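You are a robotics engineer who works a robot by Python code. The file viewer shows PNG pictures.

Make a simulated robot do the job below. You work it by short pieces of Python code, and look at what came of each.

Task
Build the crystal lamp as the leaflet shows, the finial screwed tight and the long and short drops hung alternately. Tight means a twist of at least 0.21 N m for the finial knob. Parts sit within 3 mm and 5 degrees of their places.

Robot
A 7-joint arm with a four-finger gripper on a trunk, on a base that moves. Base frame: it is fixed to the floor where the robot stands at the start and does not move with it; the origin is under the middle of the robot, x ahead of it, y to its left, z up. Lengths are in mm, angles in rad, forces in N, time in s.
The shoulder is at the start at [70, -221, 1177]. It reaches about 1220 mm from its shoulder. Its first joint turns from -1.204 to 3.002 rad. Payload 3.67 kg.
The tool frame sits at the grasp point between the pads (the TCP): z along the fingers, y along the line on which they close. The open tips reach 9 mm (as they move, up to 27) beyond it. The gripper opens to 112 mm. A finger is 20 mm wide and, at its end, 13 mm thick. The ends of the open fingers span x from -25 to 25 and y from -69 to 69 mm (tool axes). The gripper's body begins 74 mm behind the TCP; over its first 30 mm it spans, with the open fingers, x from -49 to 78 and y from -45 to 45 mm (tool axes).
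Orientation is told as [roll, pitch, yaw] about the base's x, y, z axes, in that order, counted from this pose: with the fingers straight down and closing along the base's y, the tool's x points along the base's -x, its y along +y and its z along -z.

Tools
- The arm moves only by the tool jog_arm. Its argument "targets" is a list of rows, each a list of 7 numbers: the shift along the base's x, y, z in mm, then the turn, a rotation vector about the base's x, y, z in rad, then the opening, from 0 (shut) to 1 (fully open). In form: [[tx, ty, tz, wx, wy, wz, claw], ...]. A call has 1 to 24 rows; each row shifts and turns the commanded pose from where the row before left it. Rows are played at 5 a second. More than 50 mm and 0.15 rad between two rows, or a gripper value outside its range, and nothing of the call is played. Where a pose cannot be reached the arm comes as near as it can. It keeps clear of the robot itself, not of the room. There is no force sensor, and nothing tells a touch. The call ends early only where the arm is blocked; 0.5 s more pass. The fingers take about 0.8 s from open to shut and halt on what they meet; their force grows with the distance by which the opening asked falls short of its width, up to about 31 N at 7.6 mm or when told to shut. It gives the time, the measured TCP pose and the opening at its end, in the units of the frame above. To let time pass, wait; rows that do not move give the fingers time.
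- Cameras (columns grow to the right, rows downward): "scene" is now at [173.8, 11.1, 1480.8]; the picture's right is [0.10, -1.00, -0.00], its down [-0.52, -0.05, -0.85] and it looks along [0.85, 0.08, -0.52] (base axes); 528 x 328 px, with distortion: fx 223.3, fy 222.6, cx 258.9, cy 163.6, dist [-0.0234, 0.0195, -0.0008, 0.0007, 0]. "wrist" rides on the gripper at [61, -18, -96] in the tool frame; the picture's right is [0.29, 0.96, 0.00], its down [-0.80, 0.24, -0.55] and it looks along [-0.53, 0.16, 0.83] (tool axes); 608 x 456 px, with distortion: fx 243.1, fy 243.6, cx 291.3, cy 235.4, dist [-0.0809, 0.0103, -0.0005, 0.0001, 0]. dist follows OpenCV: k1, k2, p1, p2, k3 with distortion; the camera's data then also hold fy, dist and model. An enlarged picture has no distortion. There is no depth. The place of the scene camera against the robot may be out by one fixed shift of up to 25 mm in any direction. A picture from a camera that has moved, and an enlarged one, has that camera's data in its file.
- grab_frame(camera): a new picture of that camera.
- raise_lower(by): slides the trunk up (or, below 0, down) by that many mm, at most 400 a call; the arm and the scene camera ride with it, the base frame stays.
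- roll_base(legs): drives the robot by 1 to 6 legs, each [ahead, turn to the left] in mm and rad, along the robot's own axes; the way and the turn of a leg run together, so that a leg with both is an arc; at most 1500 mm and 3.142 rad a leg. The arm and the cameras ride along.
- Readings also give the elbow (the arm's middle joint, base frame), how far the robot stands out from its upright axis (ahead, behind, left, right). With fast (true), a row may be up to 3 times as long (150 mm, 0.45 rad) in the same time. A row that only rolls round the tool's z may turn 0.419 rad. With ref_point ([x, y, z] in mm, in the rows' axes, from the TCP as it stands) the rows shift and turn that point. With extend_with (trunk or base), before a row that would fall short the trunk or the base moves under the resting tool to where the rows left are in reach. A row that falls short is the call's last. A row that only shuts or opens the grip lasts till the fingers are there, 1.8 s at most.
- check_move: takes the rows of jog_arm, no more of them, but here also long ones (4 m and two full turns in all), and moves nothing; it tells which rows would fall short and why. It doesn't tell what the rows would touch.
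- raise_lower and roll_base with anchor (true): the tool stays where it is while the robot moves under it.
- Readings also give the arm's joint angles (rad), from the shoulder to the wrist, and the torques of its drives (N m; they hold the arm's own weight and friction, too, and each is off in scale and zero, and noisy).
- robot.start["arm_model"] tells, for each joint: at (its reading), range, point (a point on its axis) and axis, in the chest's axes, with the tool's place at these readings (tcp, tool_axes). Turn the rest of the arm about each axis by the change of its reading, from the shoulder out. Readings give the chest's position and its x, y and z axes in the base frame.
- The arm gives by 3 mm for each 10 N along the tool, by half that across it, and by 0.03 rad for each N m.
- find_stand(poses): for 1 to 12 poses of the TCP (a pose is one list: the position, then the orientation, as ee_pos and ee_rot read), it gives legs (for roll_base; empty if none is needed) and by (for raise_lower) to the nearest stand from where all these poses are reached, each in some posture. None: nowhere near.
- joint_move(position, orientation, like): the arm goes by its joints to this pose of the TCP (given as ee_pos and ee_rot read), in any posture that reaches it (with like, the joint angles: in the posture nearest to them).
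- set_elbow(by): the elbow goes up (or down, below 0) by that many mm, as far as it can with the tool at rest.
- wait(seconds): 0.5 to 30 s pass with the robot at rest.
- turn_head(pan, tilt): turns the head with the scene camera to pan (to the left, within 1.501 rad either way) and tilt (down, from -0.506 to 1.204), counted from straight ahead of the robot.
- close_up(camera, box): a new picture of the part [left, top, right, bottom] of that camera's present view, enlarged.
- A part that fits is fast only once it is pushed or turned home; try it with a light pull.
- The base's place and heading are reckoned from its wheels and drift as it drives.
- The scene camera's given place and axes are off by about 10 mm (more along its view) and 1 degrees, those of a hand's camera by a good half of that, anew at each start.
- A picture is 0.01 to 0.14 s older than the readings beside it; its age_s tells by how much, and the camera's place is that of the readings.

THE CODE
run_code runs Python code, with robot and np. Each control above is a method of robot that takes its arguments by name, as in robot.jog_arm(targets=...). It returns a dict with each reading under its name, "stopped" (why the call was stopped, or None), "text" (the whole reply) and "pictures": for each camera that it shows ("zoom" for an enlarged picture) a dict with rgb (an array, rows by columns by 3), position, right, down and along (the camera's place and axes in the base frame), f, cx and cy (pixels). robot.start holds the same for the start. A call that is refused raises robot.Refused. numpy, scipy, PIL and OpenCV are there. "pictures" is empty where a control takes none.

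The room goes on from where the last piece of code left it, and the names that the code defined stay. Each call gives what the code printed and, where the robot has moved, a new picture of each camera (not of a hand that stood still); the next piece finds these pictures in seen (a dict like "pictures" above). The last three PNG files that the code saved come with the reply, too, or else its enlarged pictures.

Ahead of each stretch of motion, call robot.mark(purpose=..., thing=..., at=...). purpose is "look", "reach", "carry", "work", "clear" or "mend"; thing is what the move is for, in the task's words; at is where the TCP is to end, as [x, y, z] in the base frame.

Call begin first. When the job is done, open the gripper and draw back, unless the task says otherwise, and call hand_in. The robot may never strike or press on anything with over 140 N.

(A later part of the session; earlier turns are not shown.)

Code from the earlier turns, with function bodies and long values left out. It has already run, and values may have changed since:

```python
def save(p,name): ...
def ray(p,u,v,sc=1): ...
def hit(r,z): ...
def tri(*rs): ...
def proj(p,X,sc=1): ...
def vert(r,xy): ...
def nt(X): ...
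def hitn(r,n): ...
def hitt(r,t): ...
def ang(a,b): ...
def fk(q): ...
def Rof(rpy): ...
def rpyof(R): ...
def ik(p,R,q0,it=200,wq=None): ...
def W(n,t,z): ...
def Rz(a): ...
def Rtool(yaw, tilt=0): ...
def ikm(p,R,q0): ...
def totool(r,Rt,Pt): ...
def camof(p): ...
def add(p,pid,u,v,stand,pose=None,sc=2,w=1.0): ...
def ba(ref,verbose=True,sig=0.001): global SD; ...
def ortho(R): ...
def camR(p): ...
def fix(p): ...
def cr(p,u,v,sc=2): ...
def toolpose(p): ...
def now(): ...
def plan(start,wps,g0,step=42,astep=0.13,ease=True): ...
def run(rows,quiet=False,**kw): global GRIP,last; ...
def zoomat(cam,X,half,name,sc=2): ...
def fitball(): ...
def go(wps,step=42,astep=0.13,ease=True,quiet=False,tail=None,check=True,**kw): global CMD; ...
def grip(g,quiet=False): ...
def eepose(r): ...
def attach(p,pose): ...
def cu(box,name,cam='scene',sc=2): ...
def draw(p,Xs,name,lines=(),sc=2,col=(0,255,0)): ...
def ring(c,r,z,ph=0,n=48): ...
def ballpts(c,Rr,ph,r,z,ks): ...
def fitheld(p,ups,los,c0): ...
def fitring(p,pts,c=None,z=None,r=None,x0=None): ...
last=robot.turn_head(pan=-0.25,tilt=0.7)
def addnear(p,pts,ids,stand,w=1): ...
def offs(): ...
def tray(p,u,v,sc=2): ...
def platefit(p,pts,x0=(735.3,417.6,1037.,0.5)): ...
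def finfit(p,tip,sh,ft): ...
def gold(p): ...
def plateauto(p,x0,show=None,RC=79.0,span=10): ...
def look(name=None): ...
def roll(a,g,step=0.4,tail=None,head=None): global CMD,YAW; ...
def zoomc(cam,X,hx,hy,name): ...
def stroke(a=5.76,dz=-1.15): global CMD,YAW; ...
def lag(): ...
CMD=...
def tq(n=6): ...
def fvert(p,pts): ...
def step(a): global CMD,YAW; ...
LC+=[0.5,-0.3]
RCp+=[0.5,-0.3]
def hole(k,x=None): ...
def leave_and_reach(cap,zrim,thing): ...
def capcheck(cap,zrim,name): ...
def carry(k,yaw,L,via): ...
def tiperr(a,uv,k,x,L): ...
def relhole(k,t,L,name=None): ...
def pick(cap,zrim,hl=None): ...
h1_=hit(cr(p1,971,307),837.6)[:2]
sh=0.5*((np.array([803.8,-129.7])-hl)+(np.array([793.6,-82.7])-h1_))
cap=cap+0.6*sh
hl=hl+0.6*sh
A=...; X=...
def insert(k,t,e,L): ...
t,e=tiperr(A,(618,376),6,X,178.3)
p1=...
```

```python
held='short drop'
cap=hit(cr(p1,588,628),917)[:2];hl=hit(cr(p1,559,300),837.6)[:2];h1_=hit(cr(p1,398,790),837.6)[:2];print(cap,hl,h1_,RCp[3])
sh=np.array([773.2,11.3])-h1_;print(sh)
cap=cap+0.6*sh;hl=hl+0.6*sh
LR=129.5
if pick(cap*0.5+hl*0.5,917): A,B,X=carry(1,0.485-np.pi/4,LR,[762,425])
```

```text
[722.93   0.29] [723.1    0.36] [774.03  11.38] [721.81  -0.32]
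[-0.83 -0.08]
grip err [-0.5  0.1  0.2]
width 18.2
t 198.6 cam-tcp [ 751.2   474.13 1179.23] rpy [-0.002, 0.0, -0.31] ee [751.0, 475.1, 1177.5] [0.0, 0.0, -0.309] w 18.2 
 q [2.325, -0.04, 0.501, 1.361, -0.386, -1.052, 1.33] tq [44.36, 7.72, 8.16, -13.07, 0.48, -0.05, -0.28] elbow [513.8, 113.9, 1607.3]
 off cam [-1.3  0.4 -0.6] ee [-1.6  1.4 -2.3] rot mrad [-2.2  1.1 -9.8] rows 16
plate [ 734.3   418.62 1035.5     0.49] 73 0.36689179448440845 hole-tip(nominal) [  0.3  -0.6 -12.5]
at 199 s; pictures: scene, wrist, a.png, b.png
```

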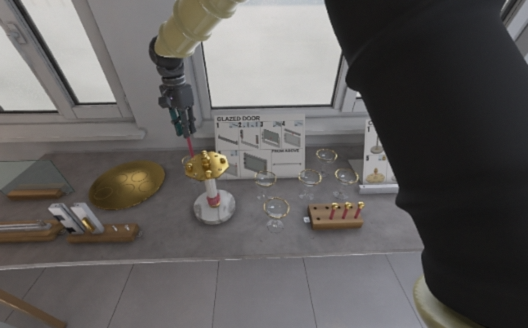

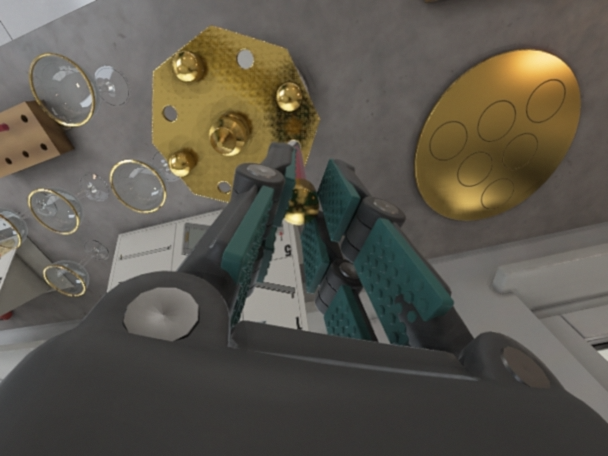

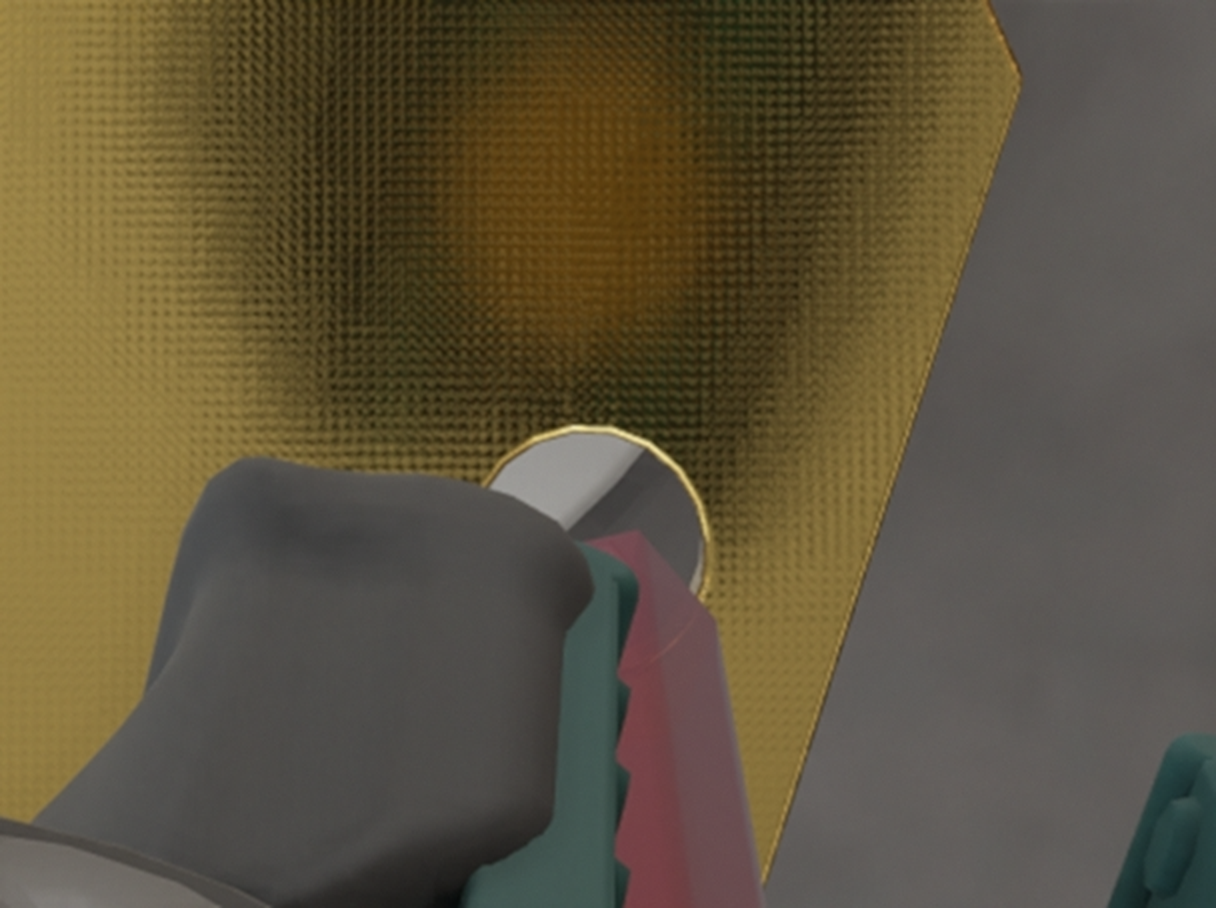

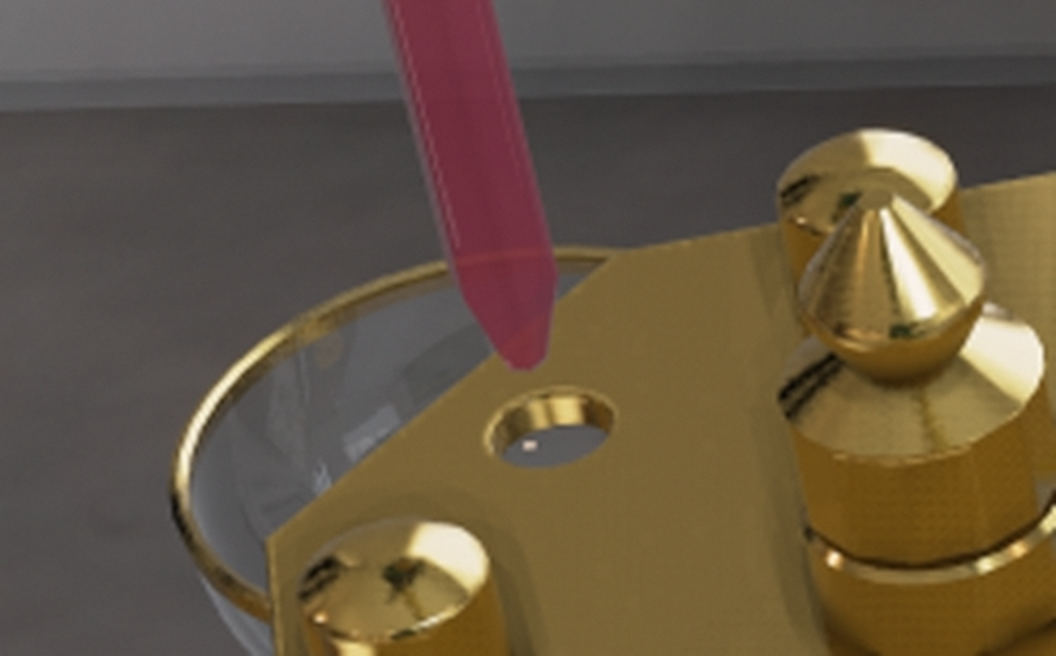

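```python
def tip2(a,b,uva,uvb,uvh,k,x):
    Hw=hole(k,x);o,d=cr(b,*uvb);tip,e=tri(cr(a,*uva),(o+Hw-hit(cr(b,*uvh),Hw[2]),d));P,R=a['ee'];t=R.T@(tip-P);print('tip in tool',t.round(1),e,'hole-tip',(Hw-tip).round(1));return t,Hw-tip
t,e=tip2(A,B,(600,588),(524,358),(551,426),1,X)
if np.abs(e[:2]).max()<4: ok=insert(1,t,e,LR);print(ok)
c=zoomc('scene',[735,418,1050],24,16,'c.png')
```

```text
tip in tool [ -0.2   0.1 131.6] [0.3, 0.3] hole-tip [  0.4  -0.7 -10.4]
shift [-0.65  0.03  0.  ]
 plate [ 735.71  418.58 1035.98    0.48] 67 hole-shaft [  0.6   0.1 -73.8] wrist tq [0.5, -0.19, -0.33]
 plate [ 735.14  418.85 1036.66    0.48] 25 hole-shaft [-0.1  1.1 -2.2] wrist tq [0.3, -0.21, -0.29]
[752.1, 473.5, 1067.3] [ 752.1   473.11 1064.6 ] [0.3, -0.21, -0.29]
True
at 201 s; pictures: scene, wrist, b.png, c.png
```

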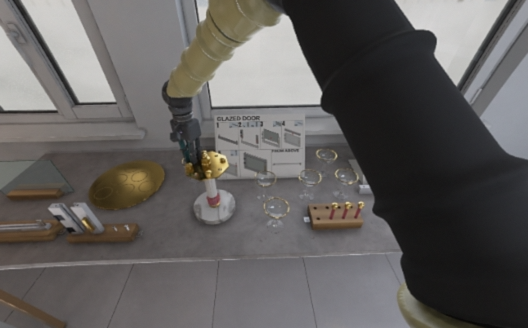

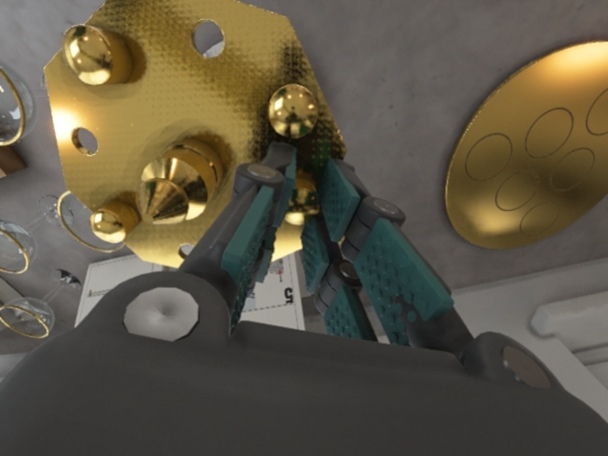

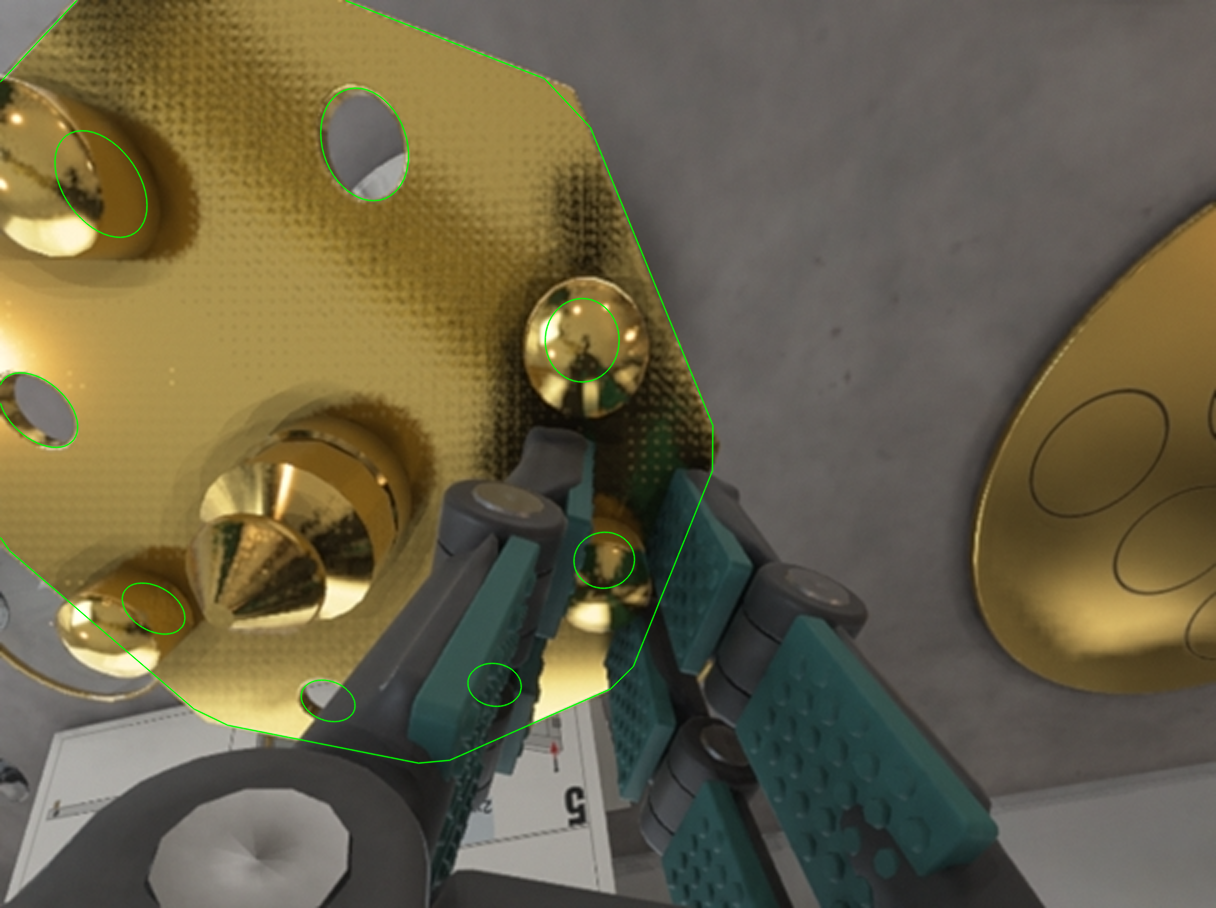

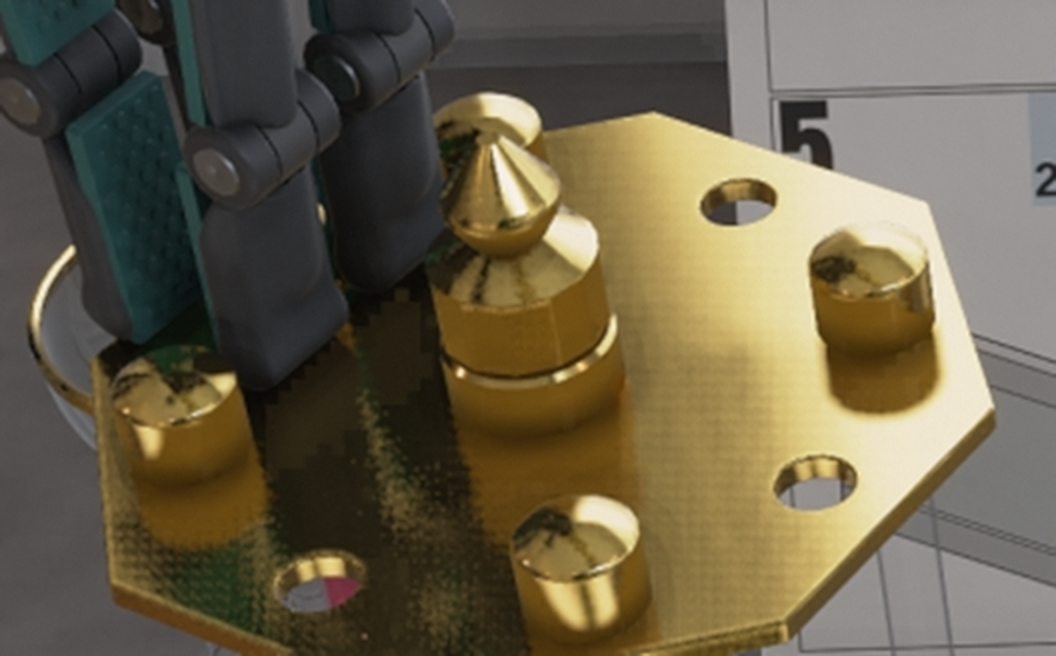

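```python
leave_and_reach(RCp[2],917,'short drop')
p1=capcheck(RCp[2],917,'a.png');p2=zoomat('scene',[735,418,950],45,'c.png')
```

```text
t 205.6 cam-tcp [732.49 -51.1  967.46] rpy [-0.003, 0.001, 0.235] ee [732.7, -49.9, 965.4] [0.001, 0.001, 0.237] w 32.9 
 q [2.491, 0.62, -0.038, 2.07, -1.018, -0.543, 0.707] tq [30.25, -19.69, 9.17, -4.02, 0.39, -0.08, -0.38] elbow [553.5, -245.6, 1588.4]
 off cam [ 0.  -3.7  0.5] ee [ 0.2 -2.5 -1.6] rot mrad [ -2.9   0.8 -15. ] rows 16
at 206 s; pictures: scene, wrist, a.png, c.png
```

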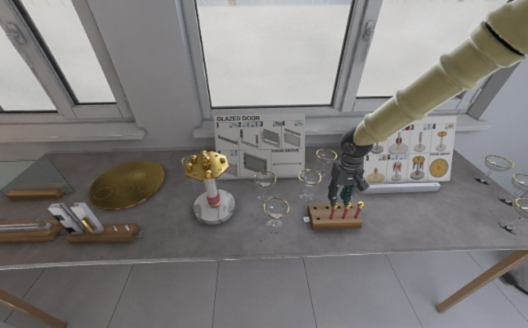

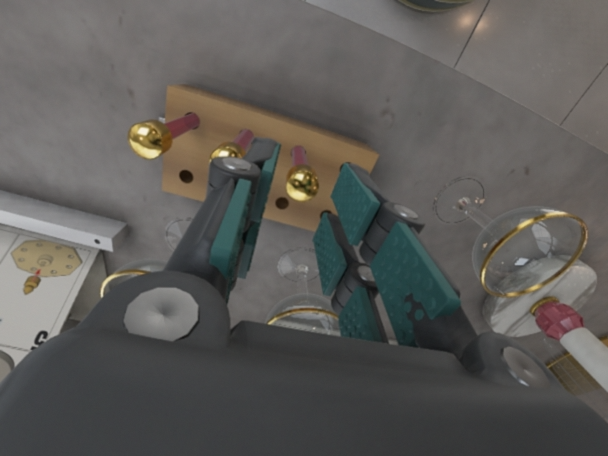

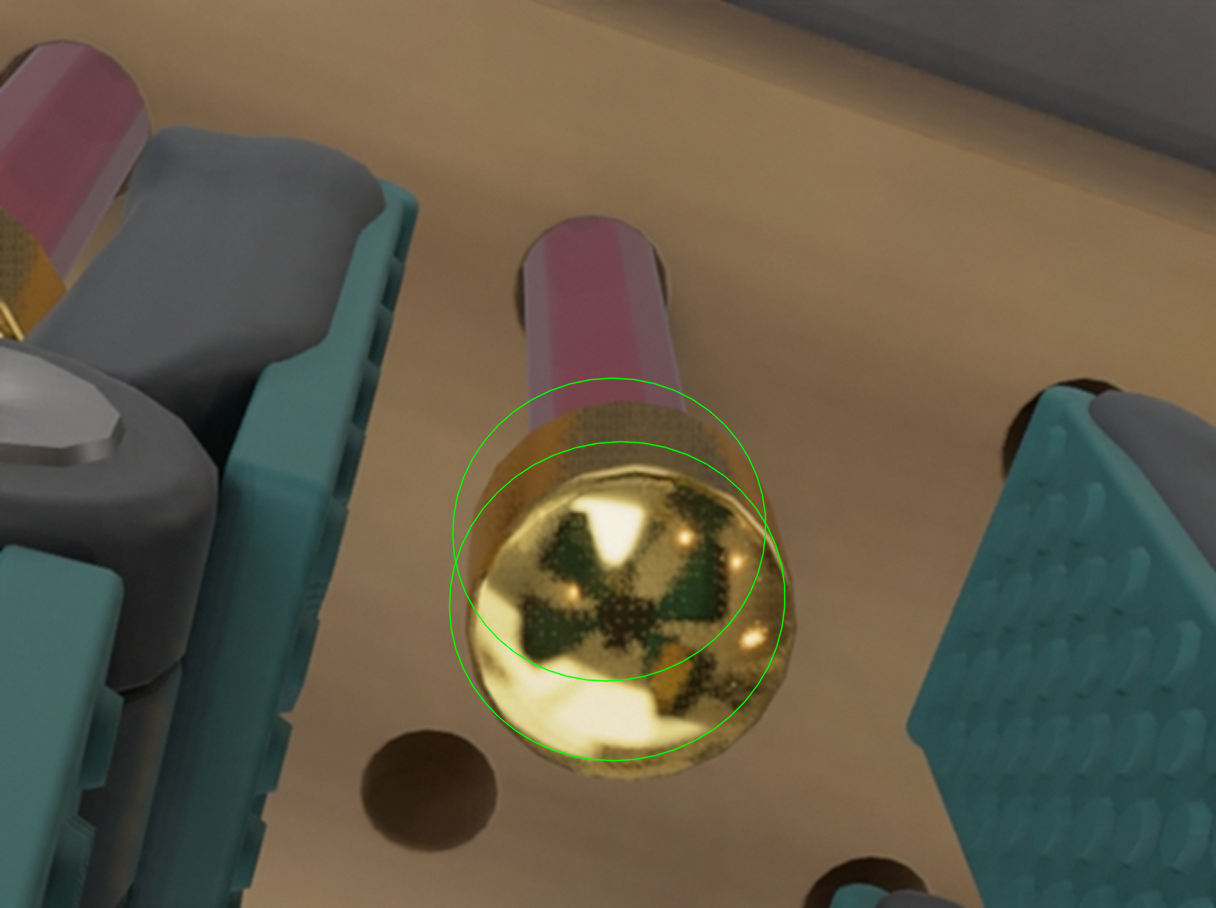

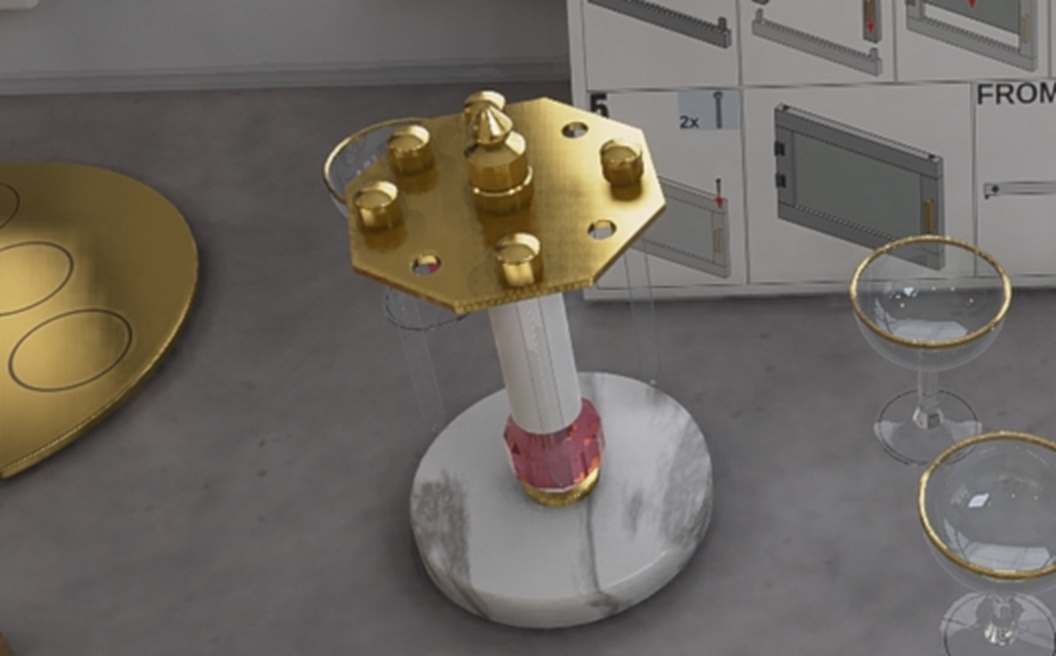

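```python
LR=131.0
def grab_short(uc,uh,ul,known):
    cap=hit(cr(p1,*uc),917)[:2];hl=hit(cr(p1,*uh),837.6)[:2];sh=np.array(known)-hit(cr(p1,*ul),837.6)[:2];print(cap,hl,sh)
    return pick(cap*0.5+hl*0.5+0.6*sh,917)
if grab_short((632,622),(592,293),(429,790),[783.4,-35.7]): A,B,X=carry(3,0.485+np.pi/4,LR,[682,385])
```

```text
[732.86 -46.01] [733.15 -45.76] [-0.74 -0.95]
grip err [-0.4  0.2  0.1]
width 18.2
t 212.0 cam-tcp [ 678.06  433.15 1184.42] rpy [-0.0, 0.003, 1.267] ee [678.8, 434.1, 1184.0] [0.001, 0.003, 1.267] w 18.2 
 q [2.332, 0.166, 0.75, 1.613, -0.716, -1.072, 0.054] tq [41.57, 3.09, 13.08, -9.9, 0.3, 0.03, -0.27] elbow [549.2, 17.8, 1610.7]
 off cam [-1.5 -2.1  3.1] ee [-0.8 -1.2  2.7] rot mrad [-2.8  0.8 -3.2] rows 17
plate [ 735.39  419.09 1034.95    0.48] 44 0.27815563007673927 hole-tip(nominal) [  1.    2.5 -18.1]
at 212 s; pictures: scene, wrist, a.png, b.png
```

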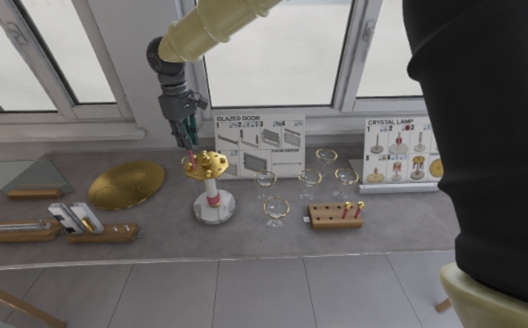

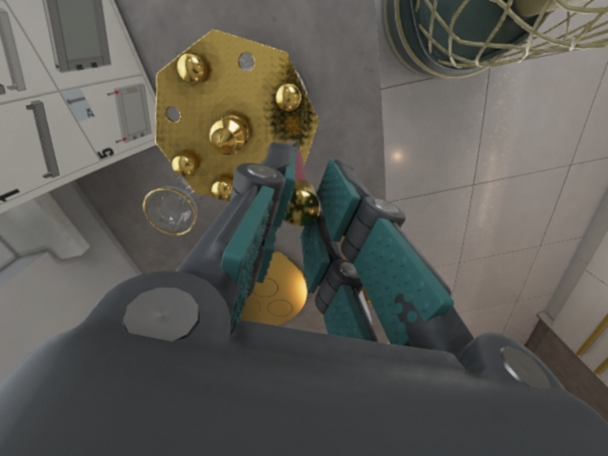

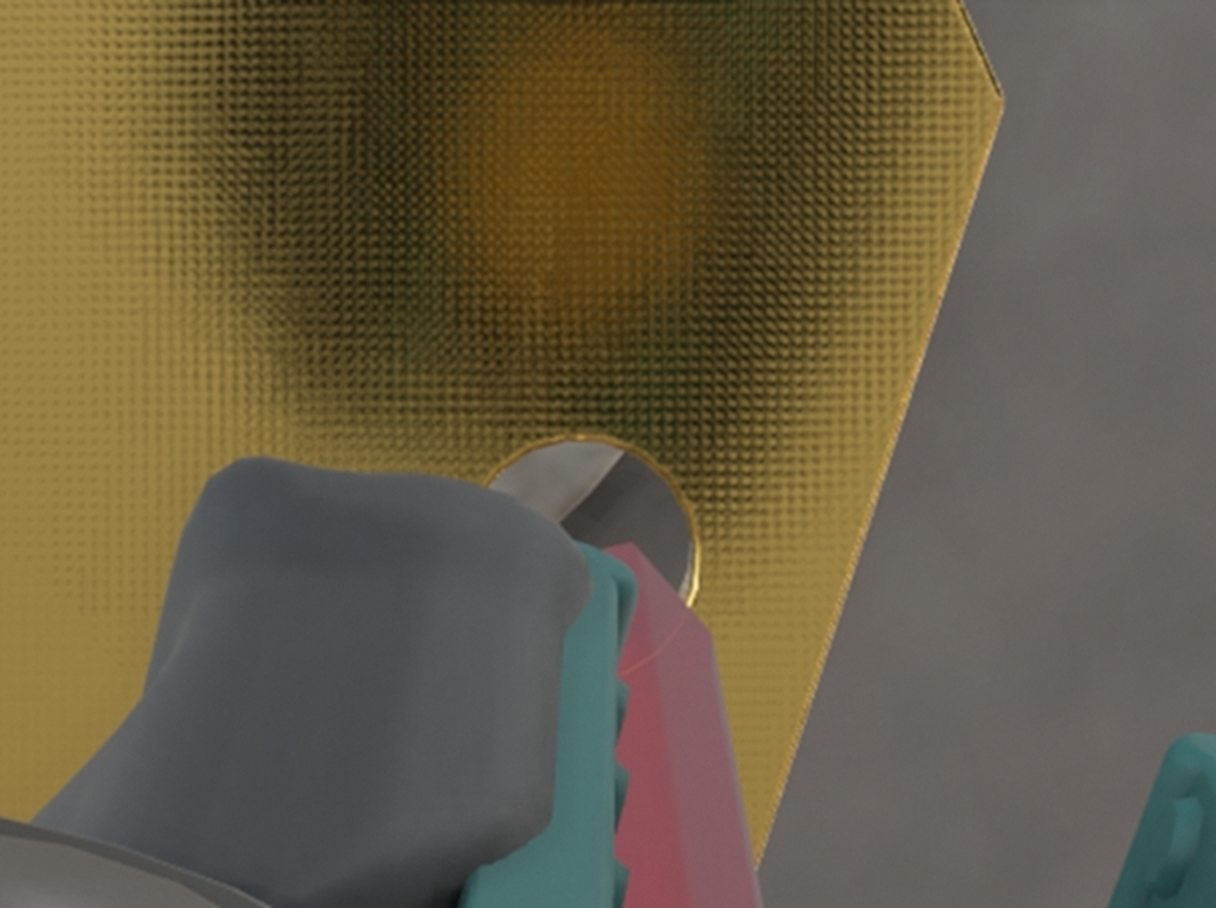

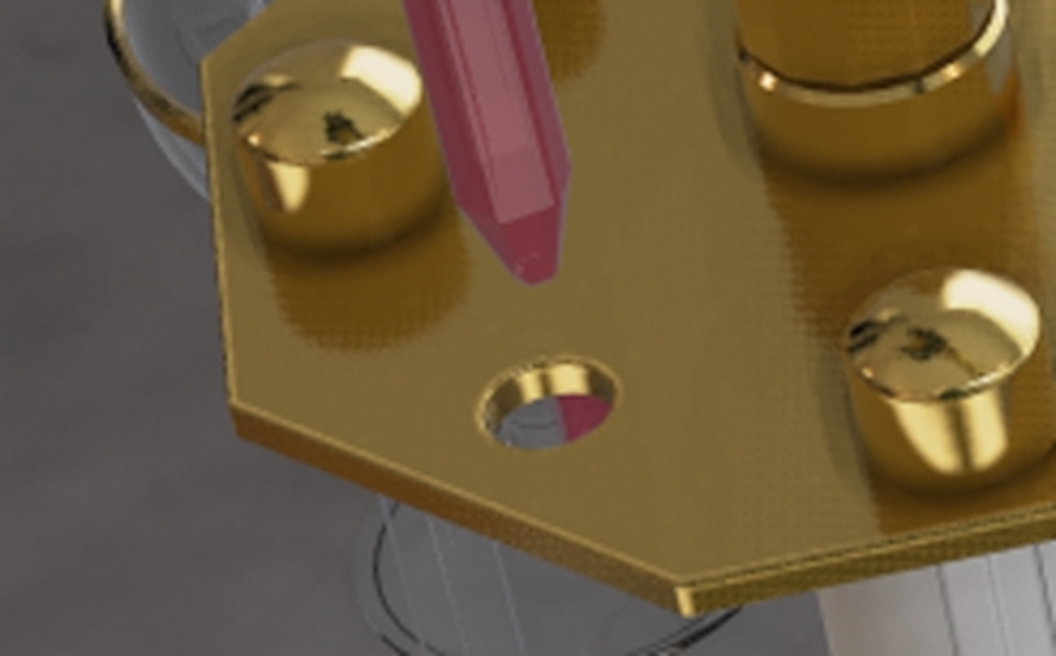

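```python
t,e=tip2(A,B,(594,600),(535,270),(548,402),3,X)
if np.abs(e[:2]).max()<4 and insert(3,t,e,LR):
    leave_and_reach(RCp[1]+[0.5,0.5],917,'short drop')
    p1=capcheck(RCp[1],917,'a.png');p2=zoomat('scene',[735,418,950],45,'c.png')
```

```text
tip in tool [ -0.4  -0.5 129.4] [0.2, 0.2] hole-tip [  0.5   2.5 -19.7]
shift [-0.46  0.22  0.  ]
 plate [ 735.81  418.62 1036.06    0.49] 36 hole-shaft [  1.3  -0.1 -68.1] wrist tq [0.38, -0.03, -0.37]
 plate [ 735.54  417.33 1036.73    0.48] 23 hole-shaft [-0.1  0.6 -1. ] wrist tq [0.62, -1.1, -0.38]
[679.8, 433.5, 1066.1] [ 679.73  434.26 1064.6 ] [0.62, -1.1, -0.38]
t 219.5 cam-tcp [740.74 -95.59 966.94] rpy [-0.002, 0.001, 0.242] ee [743.3, -96.2, 965.8] [0.001, 0.0, 0.244] w 32.9 
 q [2.531, 0.648, -0.124, 2.051, -0.97, -0.534, 0.579] tq [29.22, -21.8, 9.33, -3.67, 0.28, 0.15, -0.29] elbow [541.0, -265.1, 1592.6]
 off cam [-2.4 -1.9 -0.1] ee [ 0.2 -2.5 -1.2] rot mrad [-1.6  0.2 -8.1] rows 16
at 219 s; pictures: scene, wrist, b.png, a.png, c.png
```

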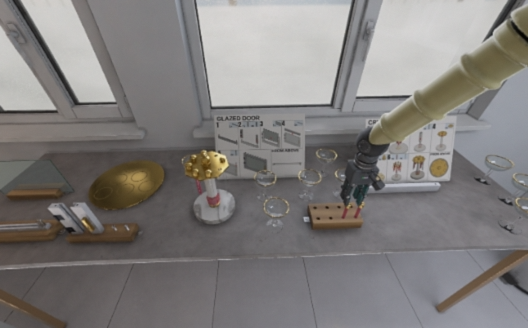

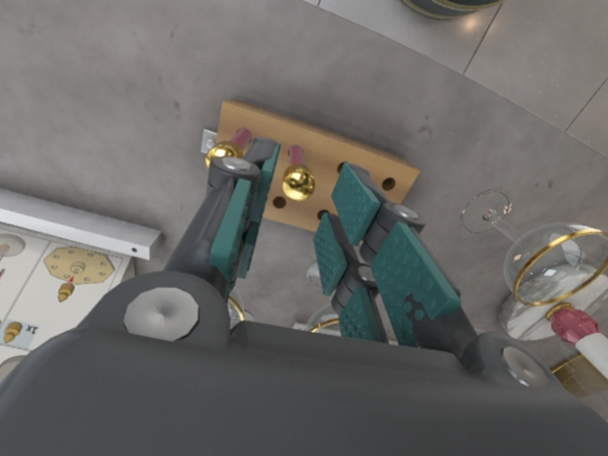

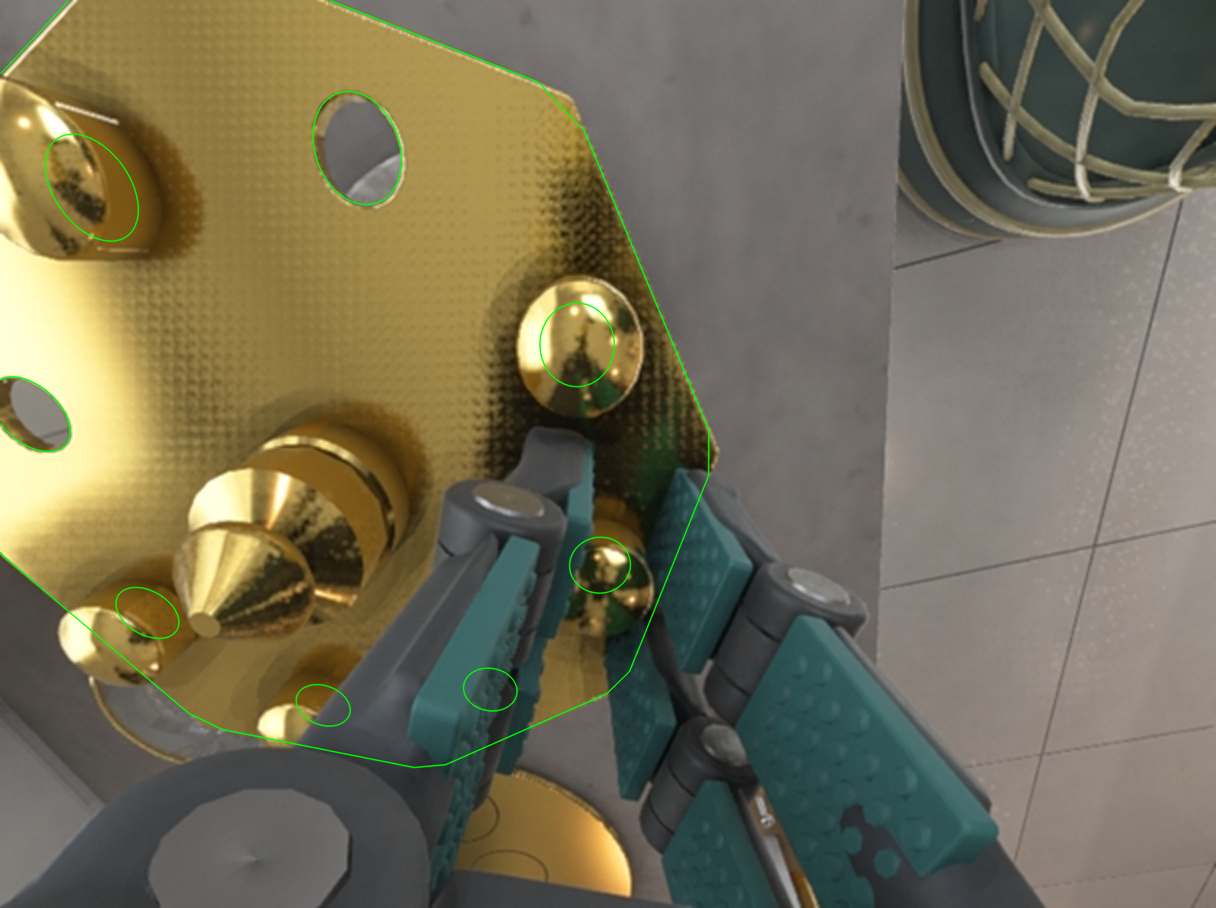

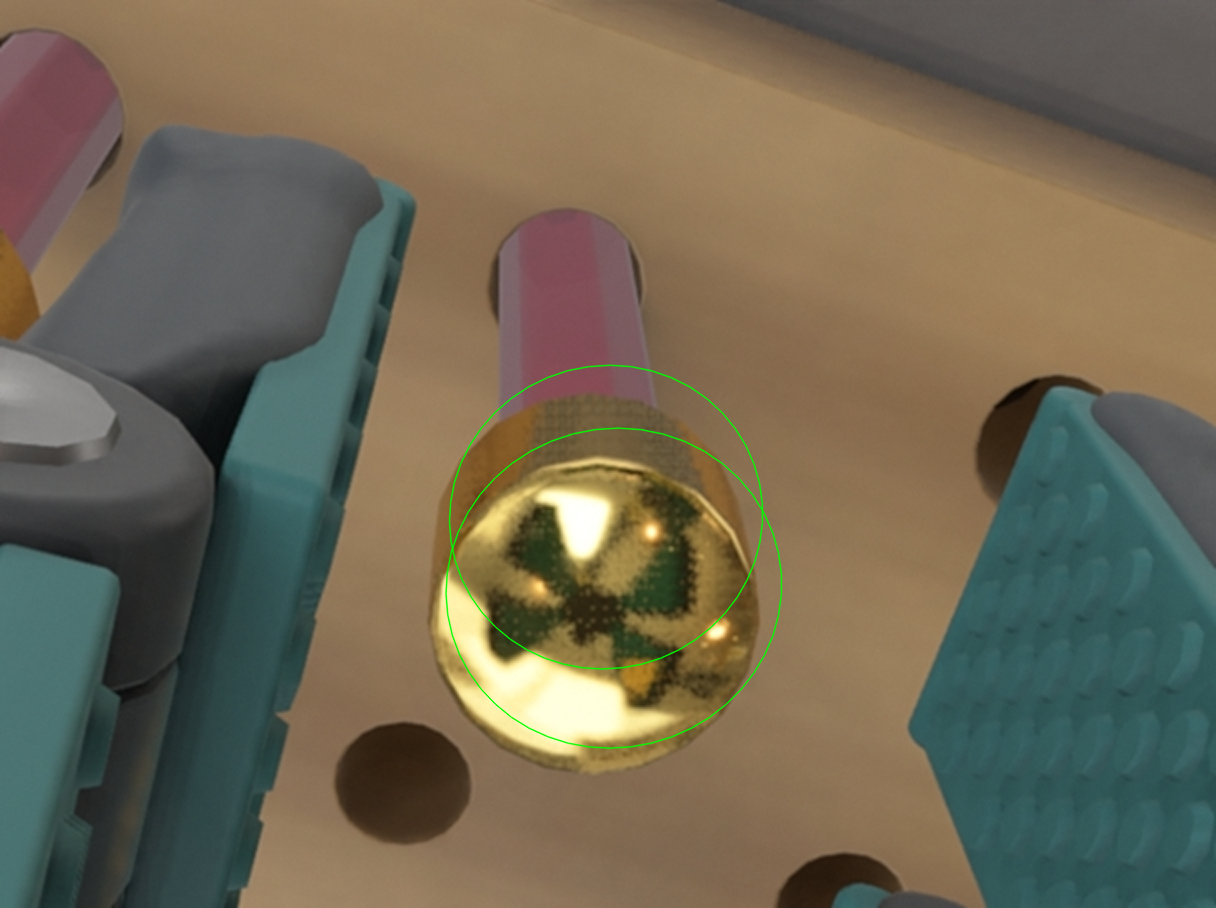

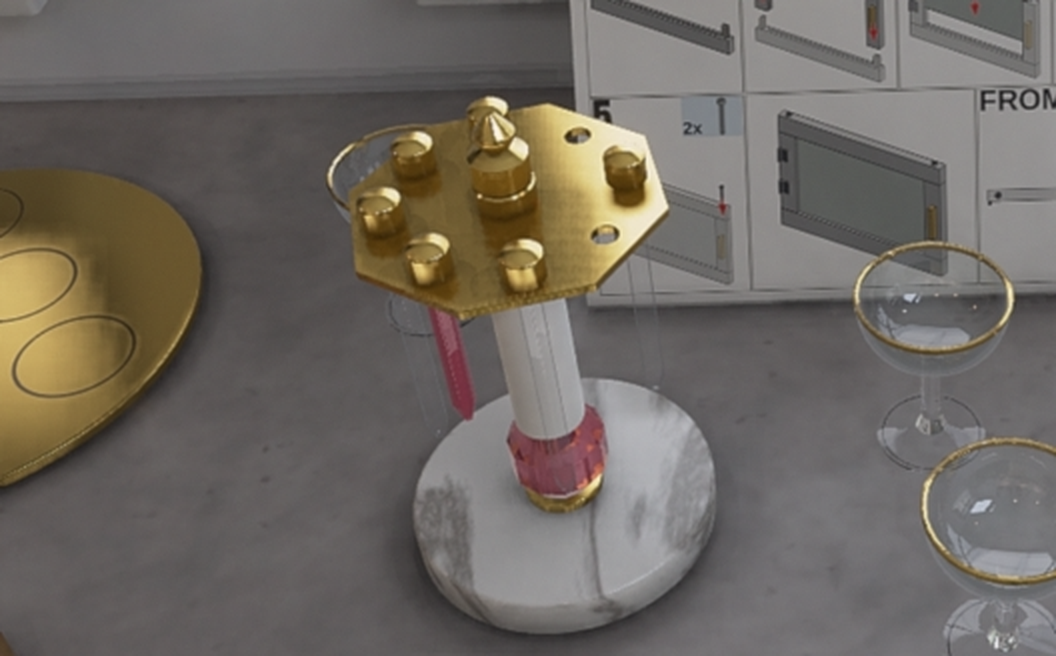

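```python
LR=130.0
if grab_short((595,614),(566,286),(403,782),[793.6,-82.7]): A,B,X=carry(7,0.485+np.pi/4,LR,[793,335])
```

```text
[744.32 -94.48] [744.56 -94.26] [-1.88  0.53]
grip err [-1.3  1.1 -0.7]
width 18.1
t 225.1 cam-tcp [ 792.36  401.38 1184.16] rpy [-0.0, -0.004, 1.257] ee [792.4, 400.6, 1183.8] [0.001, -0.005, 1.259] w 18.1 
 q [2.272, 0.197, 0.658, 1.422, -0.675, -1.124, -0.148] tq [46.14, 0.42, 12.45, -10.3, 0.26, 0.05, -0.28] elbow [571.8, 12.5, 1583.9]
 off cam [1.4 0.6 3.9] ee [ 1.4 -0.1  3.5] rot mrad [  4.   -1.7 -13.3] rows 17
plate [ 734.52  418.17 1035.93    0.49] 37 0.2872685701197316 hole-tip(nominal) [ -2.4  -0.4 -17.9]
at 225 s; pictures: scene, wrist, a.png, b.png
```

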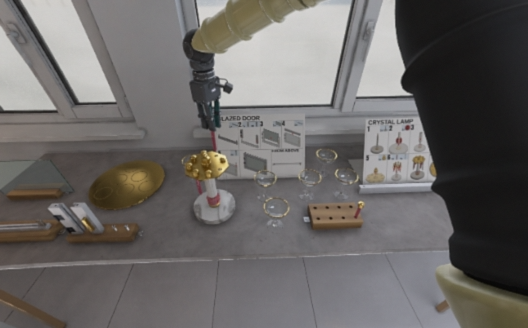

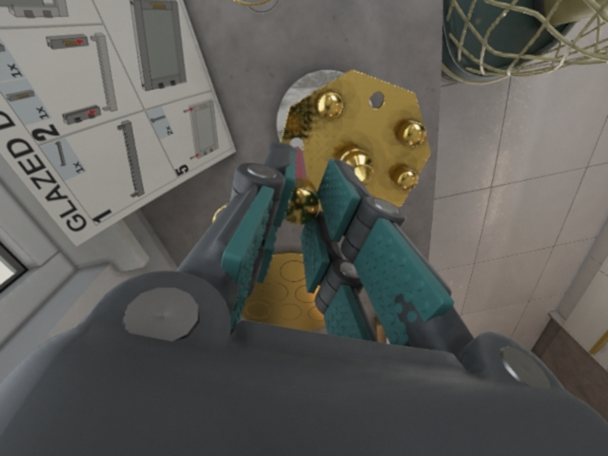

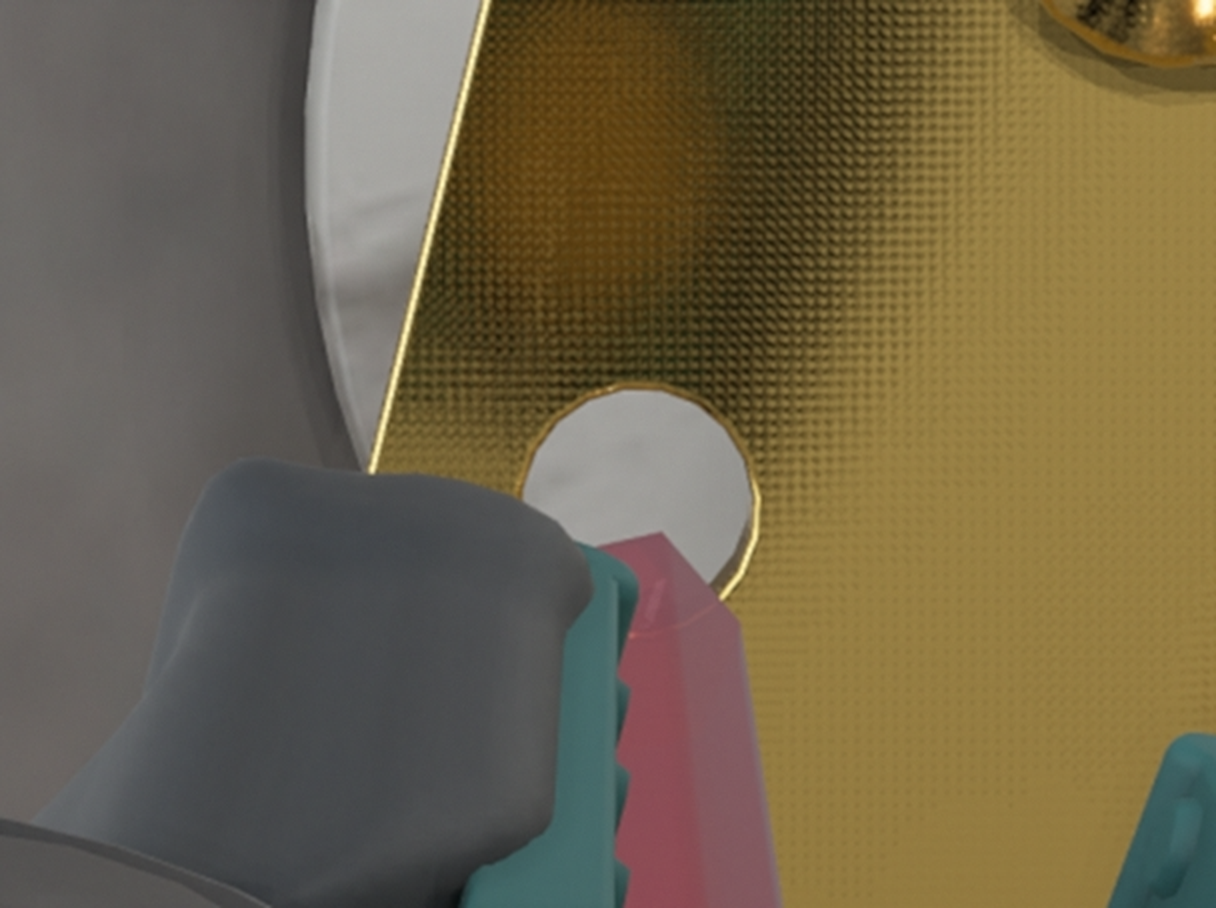

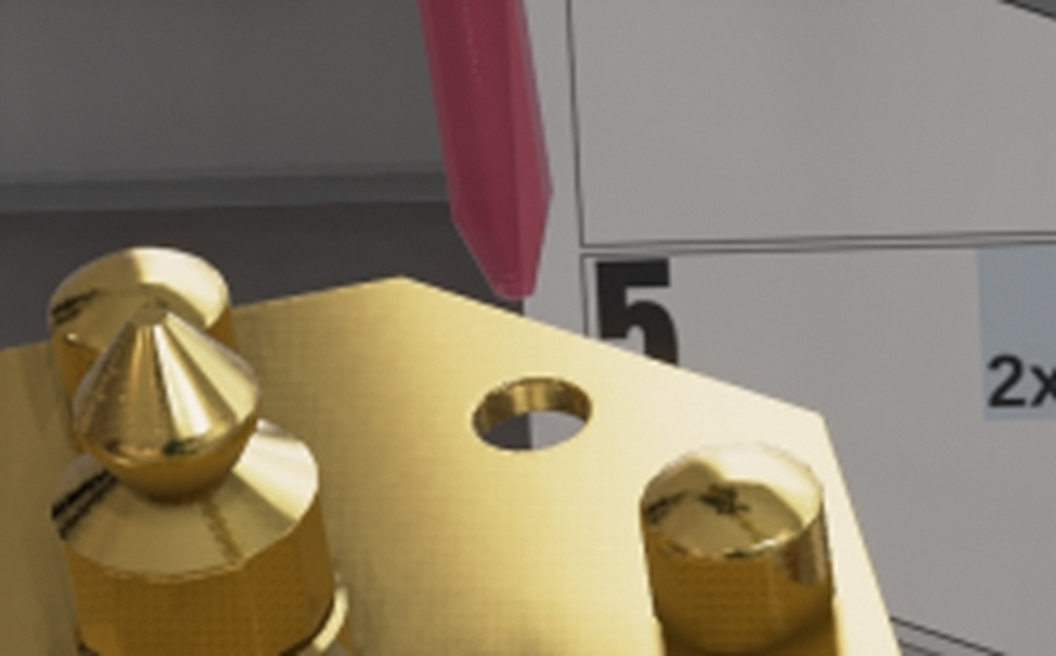

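```python
t,e=tip2(A,B,(622,590),(513,287),(533,413),7,X)
if np.abs(e[:2]).max()<4 and insert(7,t,e,LR):
    leave_and_reach(RCp[0]+[0.3,0.8],917,'short drop')
    p1=capcheck(RCp[0],917,'a.png');p2=zoomat('scene',[735,418,950],45,'c.png')
```

```text
tip in tool [  0.1   1.1 130.3] [0.1, 0.1] hole-tip [ -1.3  -0.4 -17.6]
shift [ 0.61 -0.7   0.  ]
 plate [ 734.55  418.4  1037.12    0.49] 44 hole-shaft [  0.2   0.6 -68.7] wrist tq [0.2, -0.98, -0.27]
 plate [ 735.25  418.58 1037.23    0.48] 42 hole-shaft [ 0.2  0.1 -0.7] wrist tq [0.19, -0.18, -0.35]
[790.5, 400.4, 1066.3] [ 791.12  399.69 1064.6 ] [0.19, -0.18, -0.35]
t 232.2 cam-tcp [ 753.76 -141.61  967.23] rpy [0.0, 0.001, 0.244] ee [753.7, -140.9, 966.3] [0.004, 0.001, 0.245] w 32.8 
 q [2.562, 0.681, -0.204, 2.018, -0.913, -0.531, 0.445] tq [27.29, -24.84, 9.88, -3.99, 0.28, 0.08, -0.31] elbow [532.9, -288.1, 1591.3]
 off cam [ 0.2 -0.8  0.2] ee [ 0.2 -0.1 -0.7] rot mrad [ 0.   1.3 -5.9] rows 16
at 232 s; pictures: scene, wrist, b.png, a.png, c.png
```

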